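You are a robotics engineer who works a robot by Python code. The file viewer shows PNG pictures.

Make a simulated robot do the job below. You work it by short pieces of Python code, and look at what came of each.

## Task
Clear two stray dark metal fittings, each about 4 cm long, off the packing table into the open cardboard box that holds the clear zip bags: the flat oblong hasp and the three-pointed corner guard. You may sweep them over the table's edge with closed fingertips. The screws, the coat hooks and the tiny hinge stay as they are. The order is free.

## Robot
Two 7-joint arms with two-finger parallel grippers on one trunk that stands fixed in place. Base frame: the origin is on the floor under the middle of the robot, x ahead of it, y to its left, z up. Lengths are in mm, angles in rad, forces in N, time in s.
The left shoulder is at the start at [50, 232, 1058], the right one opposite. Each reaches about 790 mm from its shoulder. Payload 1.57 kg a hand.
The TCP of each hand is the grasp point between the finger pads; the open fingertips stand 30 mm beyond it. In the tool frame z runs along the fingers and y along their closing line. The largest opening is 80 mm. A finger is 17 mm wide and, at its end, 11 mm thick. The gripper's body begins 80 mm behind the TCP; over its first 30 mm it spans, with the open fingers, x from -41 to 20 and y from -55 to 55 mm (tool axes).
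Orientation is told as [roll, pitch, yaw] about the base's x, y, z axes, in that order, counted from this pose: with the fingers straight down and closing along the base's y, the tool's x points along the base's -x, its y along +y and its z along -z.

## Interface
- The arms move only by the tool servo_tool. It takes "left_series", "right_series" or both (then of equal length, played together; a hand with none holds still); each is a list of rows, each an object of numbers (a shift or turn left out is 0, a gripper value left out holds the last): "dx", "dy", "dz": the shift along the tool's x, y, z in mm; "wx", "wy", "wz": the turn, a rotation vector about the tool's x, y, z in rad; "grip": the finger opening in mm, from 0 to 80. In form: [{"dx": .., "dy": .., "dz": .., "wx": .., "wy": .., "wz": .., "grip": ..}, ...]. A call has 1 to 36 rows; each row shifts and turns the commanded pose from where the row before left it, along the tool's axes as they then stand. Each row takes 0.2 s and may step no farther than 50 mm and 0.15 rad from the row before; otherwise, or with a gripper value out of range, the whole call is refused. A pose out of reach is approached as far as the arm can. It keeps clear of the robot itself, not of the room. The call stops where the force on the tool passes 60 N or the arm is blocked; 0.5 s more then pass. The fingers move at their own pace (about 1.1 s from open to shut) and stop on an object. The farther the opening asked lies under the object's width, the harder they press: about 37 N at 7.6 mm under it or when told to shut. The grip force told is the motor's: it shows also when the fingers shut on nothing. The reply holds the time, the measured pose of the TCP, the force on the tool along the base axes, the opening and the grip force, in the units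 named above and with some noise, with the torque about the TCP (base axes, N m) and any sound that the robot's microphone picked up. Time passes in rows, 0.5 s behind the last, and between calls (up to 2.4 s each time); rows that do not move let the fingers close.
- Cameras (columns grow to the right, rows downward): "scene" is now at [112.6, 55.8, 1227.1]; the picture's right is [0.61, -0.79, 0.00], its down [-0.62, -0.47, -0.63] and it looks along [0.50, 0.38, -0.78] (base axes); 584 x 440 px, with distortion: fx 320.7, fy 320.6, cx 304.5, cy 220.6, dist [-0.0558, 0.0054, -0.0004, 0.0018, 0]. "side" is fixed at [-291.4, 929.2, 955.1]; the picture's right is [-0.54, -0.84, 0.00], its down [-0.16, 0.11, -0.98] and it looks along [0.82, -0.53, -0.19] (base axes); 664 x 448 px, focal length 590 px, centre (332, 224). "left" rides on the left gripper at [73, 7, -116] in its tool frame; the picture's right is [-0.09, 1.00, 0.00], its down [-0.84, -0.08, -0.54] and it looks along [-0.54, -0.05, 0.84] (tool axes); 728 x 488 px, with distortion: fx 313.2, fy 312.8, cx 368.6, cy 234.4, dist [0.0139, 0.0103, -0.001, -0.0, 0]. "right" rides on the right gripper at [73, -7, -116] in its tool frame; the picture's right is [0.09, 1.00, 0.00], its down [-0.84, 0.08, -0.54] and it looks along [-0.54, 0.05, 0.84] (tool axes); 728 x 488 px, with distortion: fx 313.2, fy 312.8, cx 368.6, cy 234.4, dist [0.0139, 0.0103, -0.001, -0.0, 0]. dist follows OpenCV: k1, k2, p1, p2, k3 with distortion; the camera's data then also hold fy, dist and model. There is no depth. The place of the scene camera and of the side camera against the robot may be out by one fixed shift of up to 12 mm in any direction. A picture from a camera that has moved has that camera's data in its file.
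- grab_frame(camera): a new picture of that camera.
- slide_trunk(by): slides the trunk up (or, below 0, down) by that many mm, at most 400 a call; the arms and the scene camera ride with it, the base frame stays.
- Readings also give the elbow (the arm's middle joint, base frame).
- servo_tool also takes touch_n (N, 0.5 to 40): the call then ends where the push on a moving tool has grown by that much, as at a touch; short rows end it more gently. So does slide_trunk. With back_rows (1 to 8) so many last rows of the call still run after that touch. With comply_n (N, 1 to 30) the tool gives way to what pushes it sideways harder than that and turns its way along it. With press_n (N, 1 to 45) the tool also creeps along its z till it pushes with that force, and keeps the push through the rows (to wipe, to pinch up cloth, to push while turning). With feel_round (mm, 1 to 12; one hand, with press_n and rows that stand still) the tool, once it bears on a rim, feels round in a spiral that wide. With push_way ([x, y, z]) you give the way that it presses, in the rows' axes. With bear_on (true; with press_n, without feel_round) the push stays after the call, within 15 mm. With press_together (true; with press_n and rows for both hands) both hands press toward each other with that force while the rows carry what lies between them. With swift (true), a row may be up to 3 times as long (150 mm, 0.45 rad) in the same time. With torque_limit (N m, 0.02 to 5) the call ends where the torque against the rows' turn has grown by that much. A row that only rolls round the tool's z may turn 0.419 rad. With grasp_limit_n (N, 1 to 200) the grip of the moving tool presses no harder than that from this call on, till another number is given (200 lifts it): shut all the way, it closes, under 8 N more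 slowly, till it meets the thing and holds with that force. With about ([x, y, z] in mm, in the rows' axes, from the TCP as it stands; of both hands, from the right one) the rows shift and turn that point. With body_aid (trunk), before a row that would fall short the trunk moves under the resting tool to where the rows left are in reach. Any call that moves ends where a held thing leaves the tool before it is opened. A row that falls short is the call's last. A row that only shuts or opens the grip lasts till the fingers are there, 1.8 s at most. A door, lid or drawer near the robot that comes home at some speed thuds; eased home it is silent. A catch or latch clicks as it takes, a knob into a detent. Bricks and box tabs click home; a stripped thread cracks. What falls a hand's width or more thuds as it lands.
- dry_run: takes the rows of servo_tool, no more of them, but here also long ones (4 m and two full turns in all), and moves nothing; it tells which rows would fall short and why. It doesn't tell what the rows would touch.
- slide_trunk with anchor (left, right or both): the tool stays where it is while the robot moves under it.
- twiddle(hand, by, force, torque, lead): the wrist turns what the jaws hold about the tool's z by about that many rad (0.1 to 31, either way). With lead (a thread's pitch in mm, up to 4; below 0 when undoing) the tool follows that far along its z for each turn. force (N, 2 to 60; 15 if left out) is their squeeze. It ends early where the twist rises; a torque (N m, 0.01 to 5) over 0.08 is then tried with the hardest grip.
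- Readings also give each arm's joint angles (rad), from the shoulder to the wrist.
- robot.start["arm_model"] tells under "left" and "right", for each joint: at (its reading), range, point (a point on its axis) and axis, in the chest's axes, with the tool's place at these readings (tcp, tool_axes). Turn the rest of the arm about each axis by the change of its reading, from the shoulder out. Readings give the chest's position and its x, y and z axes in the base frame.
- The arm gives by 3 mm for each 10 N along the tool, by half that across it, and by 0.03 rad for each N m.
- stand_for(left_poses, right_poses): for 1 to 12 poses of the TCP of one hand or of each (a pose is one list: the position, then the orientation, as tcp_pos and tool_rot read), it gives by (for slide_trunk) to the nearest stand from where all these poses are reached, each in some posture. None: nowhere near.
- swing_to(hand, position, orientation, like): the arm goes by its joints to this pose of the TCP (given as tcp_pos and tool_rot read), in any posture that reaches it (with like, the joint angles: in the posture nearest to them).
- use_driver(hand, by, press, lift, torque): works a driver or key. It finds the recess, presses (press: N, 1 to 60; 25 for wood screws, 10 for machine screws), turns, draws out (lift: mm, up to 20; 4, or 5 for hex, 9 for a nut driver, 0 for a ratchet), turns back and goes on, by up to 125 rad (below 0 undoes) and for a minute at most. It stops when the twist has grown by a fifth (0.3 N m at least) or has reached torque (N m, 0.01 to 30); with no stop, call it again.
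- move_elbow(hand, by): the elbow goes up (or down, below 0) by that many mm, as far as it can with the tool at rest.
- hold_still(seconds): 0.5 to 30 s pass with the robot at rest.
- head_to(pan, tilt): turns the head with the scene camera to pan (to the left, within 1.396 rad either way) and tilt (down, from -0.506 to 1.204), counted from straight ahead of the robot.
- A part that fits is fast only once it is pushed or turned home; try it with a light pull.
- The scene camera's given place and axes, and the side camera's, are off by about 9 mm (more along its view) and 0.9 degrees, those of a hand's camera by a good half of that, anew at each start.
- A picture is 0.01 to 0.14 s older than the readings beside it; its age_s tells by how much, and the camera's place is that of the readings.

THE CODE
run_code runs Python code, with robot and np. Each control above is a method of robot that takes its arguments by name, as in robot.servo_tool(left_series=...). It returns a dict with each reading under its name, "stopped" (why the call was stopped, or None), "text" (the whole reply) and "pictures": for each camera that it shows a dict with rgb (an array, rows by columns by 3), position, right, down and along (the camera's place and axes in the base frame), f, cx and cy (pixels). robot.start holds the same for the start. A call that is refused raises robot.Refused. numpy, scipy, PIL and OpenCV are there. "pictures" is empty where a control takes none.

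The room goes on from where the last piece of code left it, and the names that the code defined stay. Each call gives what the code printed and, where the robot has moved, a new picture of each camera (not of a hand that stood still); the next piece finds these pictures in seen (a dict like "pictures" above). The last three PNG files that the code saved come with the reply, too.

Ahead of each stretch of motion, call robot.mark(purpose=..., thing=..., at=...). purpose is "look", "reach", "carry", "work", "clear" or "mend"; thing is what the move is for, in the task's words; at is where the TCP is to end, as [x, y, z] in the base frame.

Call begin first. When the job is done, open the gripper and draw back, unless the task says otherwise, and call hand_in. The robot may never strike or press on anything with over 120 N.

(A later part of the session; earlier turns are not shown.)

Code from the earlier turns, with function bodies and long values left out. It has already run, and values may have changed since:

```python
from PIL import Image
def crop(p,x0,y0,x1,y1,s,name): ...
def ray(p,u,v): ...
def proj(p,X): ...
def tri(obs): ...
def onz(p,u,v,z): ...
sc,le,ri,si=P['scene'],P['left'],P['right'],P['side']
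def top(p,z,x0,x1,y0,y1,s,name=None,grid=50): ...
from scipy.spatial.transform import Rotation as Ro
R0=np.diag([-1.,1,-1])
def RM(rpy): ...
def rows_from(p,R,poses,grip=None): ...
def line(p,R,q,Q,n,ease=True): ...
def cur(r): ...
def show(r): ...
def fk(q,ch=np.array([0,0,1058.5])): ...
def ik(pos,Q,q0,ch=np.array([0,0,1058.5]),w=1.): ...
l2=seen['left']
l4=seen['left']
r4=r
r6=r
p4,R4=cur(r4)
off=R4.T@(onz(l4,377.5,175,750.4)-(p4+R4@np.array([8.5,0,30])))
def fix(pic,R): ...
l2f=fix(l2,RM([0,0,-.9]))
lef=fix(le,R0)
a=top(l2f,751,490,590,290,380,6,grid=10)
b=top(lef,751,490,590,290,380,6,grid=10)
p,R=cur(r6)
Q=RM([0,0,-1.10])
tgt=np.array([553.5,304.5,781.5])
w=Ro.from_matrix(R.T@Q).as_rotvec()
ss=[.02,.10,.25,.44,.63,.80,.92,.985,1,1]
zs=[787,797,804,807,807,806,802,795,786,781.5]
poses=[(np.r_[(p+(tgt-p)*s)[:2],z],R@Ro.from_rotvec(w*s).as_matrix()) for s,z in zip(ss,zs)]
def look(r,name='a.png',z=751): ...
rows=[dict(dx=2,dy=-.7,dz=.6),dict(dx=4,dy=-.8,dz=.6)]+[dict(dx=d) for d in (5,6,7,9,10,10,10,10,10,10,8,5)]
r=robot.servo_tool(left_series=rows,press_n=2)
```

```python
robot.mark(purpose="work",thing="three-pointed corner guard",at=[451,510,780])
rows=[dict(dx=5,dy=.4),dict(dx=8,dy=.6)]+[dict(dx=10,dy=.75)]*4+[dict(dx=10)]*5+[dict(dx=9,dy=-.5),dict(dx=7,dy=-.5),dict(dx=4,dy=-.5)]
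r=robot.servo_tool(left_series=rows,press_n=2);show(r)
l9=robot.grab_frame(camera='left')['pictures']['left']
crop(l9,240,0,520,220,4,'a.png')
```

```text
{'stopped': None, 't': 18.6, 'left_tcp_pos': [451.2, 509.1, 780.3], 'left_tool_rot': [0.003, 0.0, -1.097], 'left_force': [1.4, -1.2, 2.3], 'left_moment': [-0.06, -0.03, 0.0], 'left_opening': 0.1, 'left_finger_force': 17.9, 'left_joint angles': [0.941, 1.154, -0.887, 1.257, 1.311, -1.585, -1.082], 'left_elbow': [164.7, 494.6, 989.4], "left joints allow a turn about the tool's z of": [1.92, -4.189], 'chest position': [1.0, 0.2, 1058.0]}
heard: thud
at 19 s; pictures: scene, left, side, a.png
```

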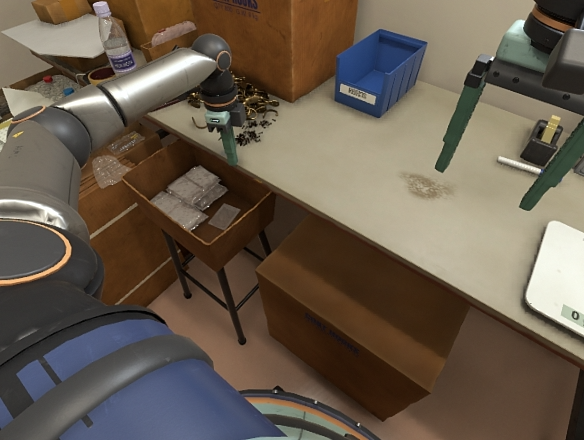

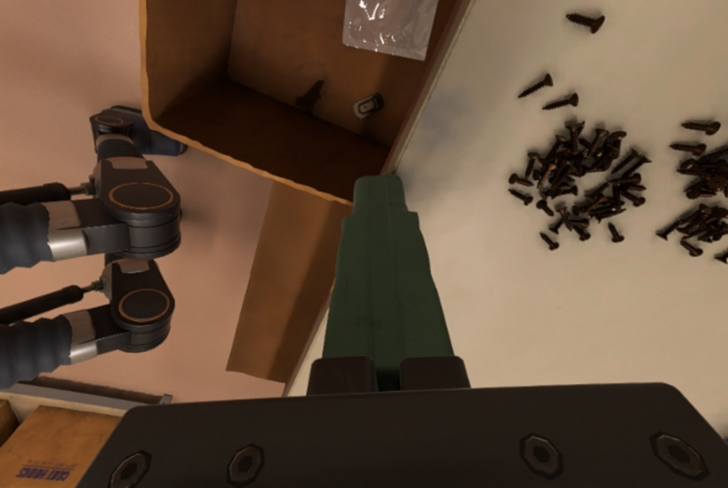

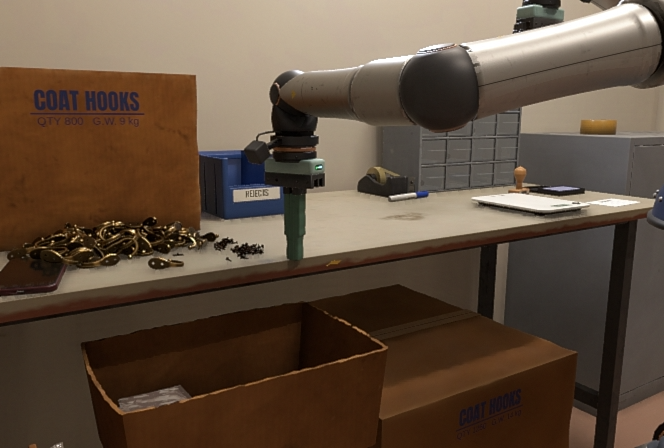

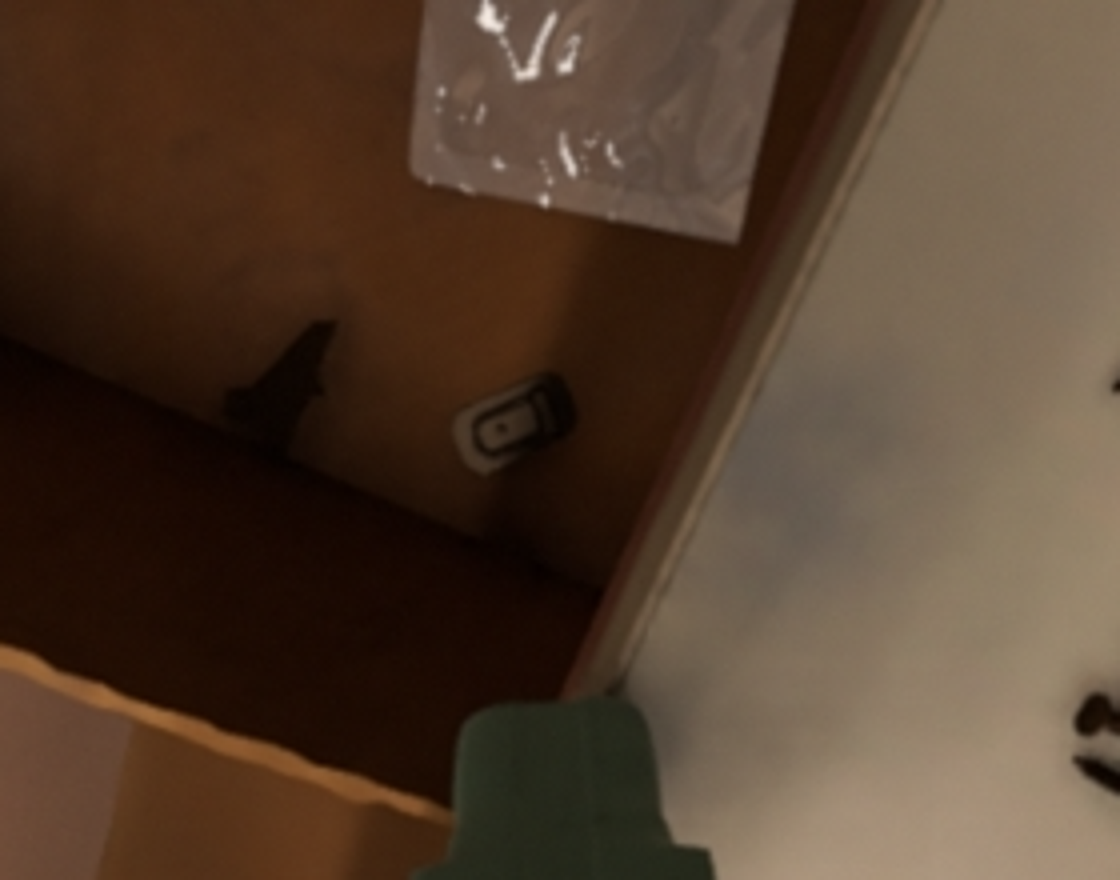

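```python
p,R=cur(r);tgt=np.array([420,495,895.])
rows=rows_from(p,R,line(p,R,tgt,R,7))
for q in rows[1:]:q['grip']=80
print(robot.dry_run(left_series=rows)['text'])
robot.mark(purpose="clear",thing="three-pointed corner guard",at=[420,495,895])
r=robot.servo_tool(left_series=rows);show(r)
sE=robot.grab_frame(camera='side')['pictures']['side']
Image.fromarray(np.vstack([si['rgb'][190:310,0:400],sE['rgb'][190:310,0:400]])).resize((1200,720),Image.BICUBIC).save('a.png')
```

```text
every row is in reach
{'stopped': None, 't': 20.5, 'left_tcp_pos': [419.6, 496.4, 893.8], 'left_tool_rot': [-0.002, 0.005, -1.099], 'left_force': [0.6, 0.2, -0.6], 'left_moment': [0.02, 0.03, -0.01], 'left_opening': 80.2, 'left_finger_force': 0.0, 'left_joint angles': [1.087, 1.262, -0.789, 1.466, 1.384, -1.876, -0.977], 'left_elbow': [148.6, 510.8, 1024.6], "left joints allow a turn about the tool's z of": [1.92, -4.014], 'chest position': [1.1, 0.4, 1058.0]}
at 20 s; pictures: scene, left, side, a.png
```

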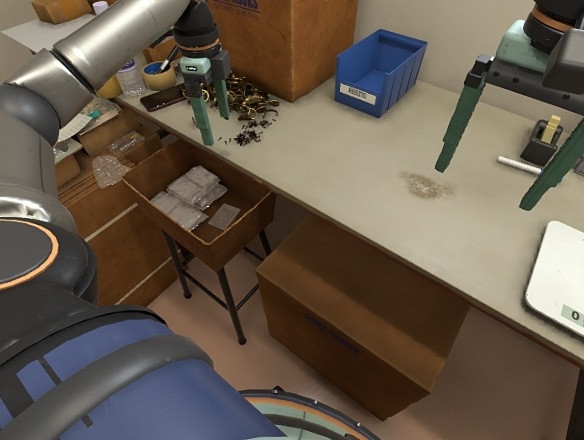

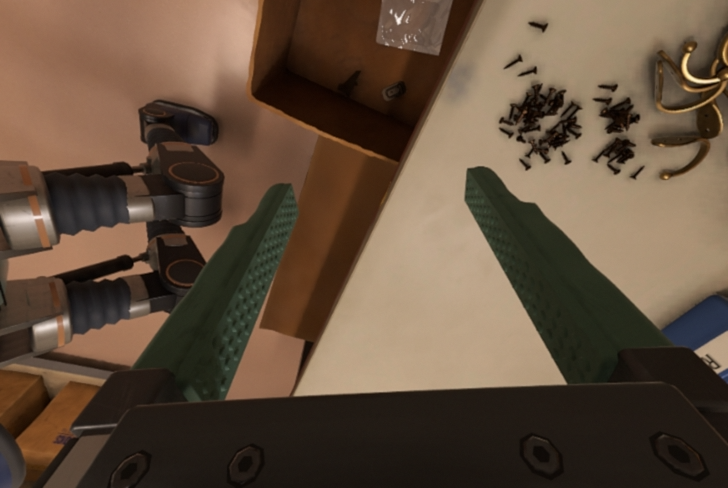

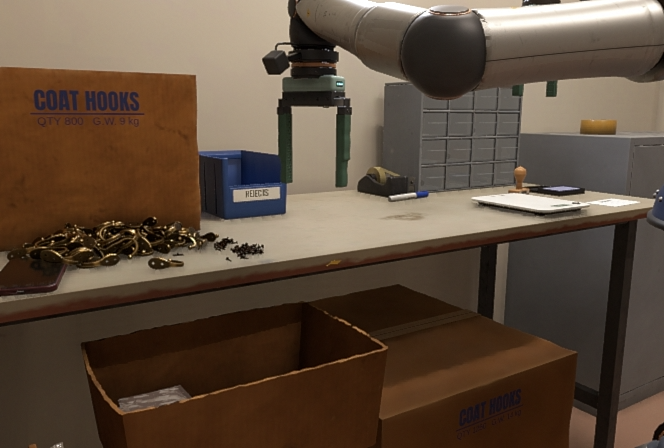

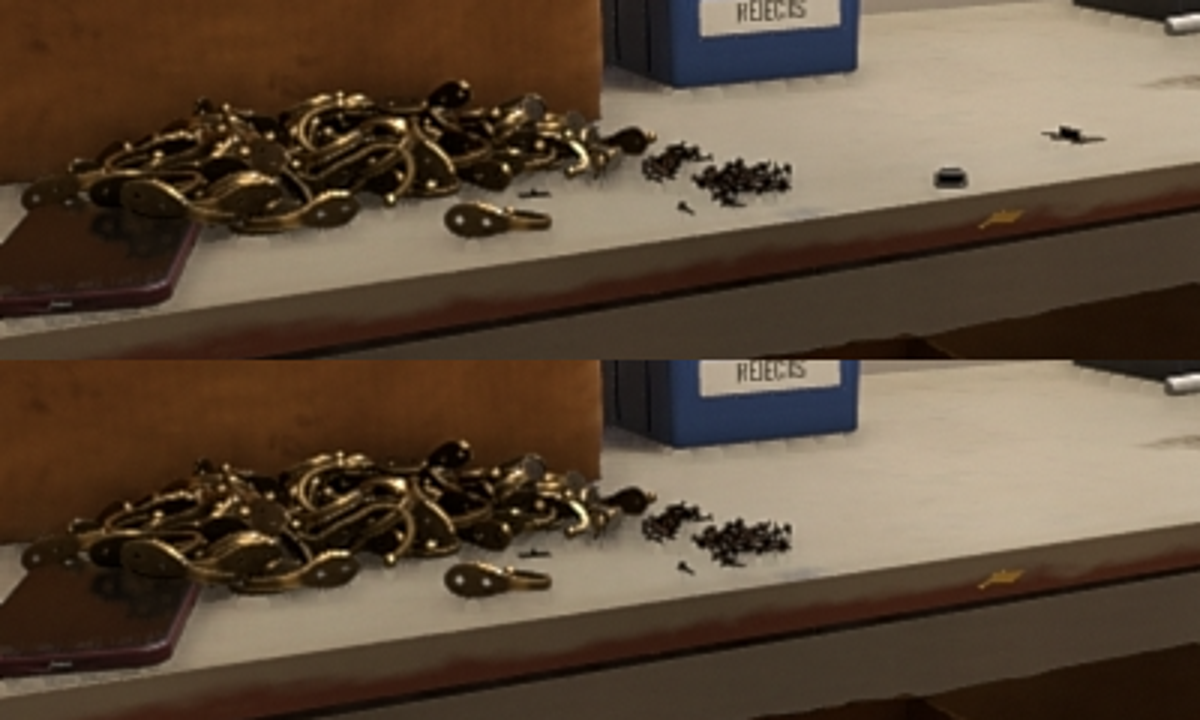

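Request:
hand_in()

```text
Handed in.
```

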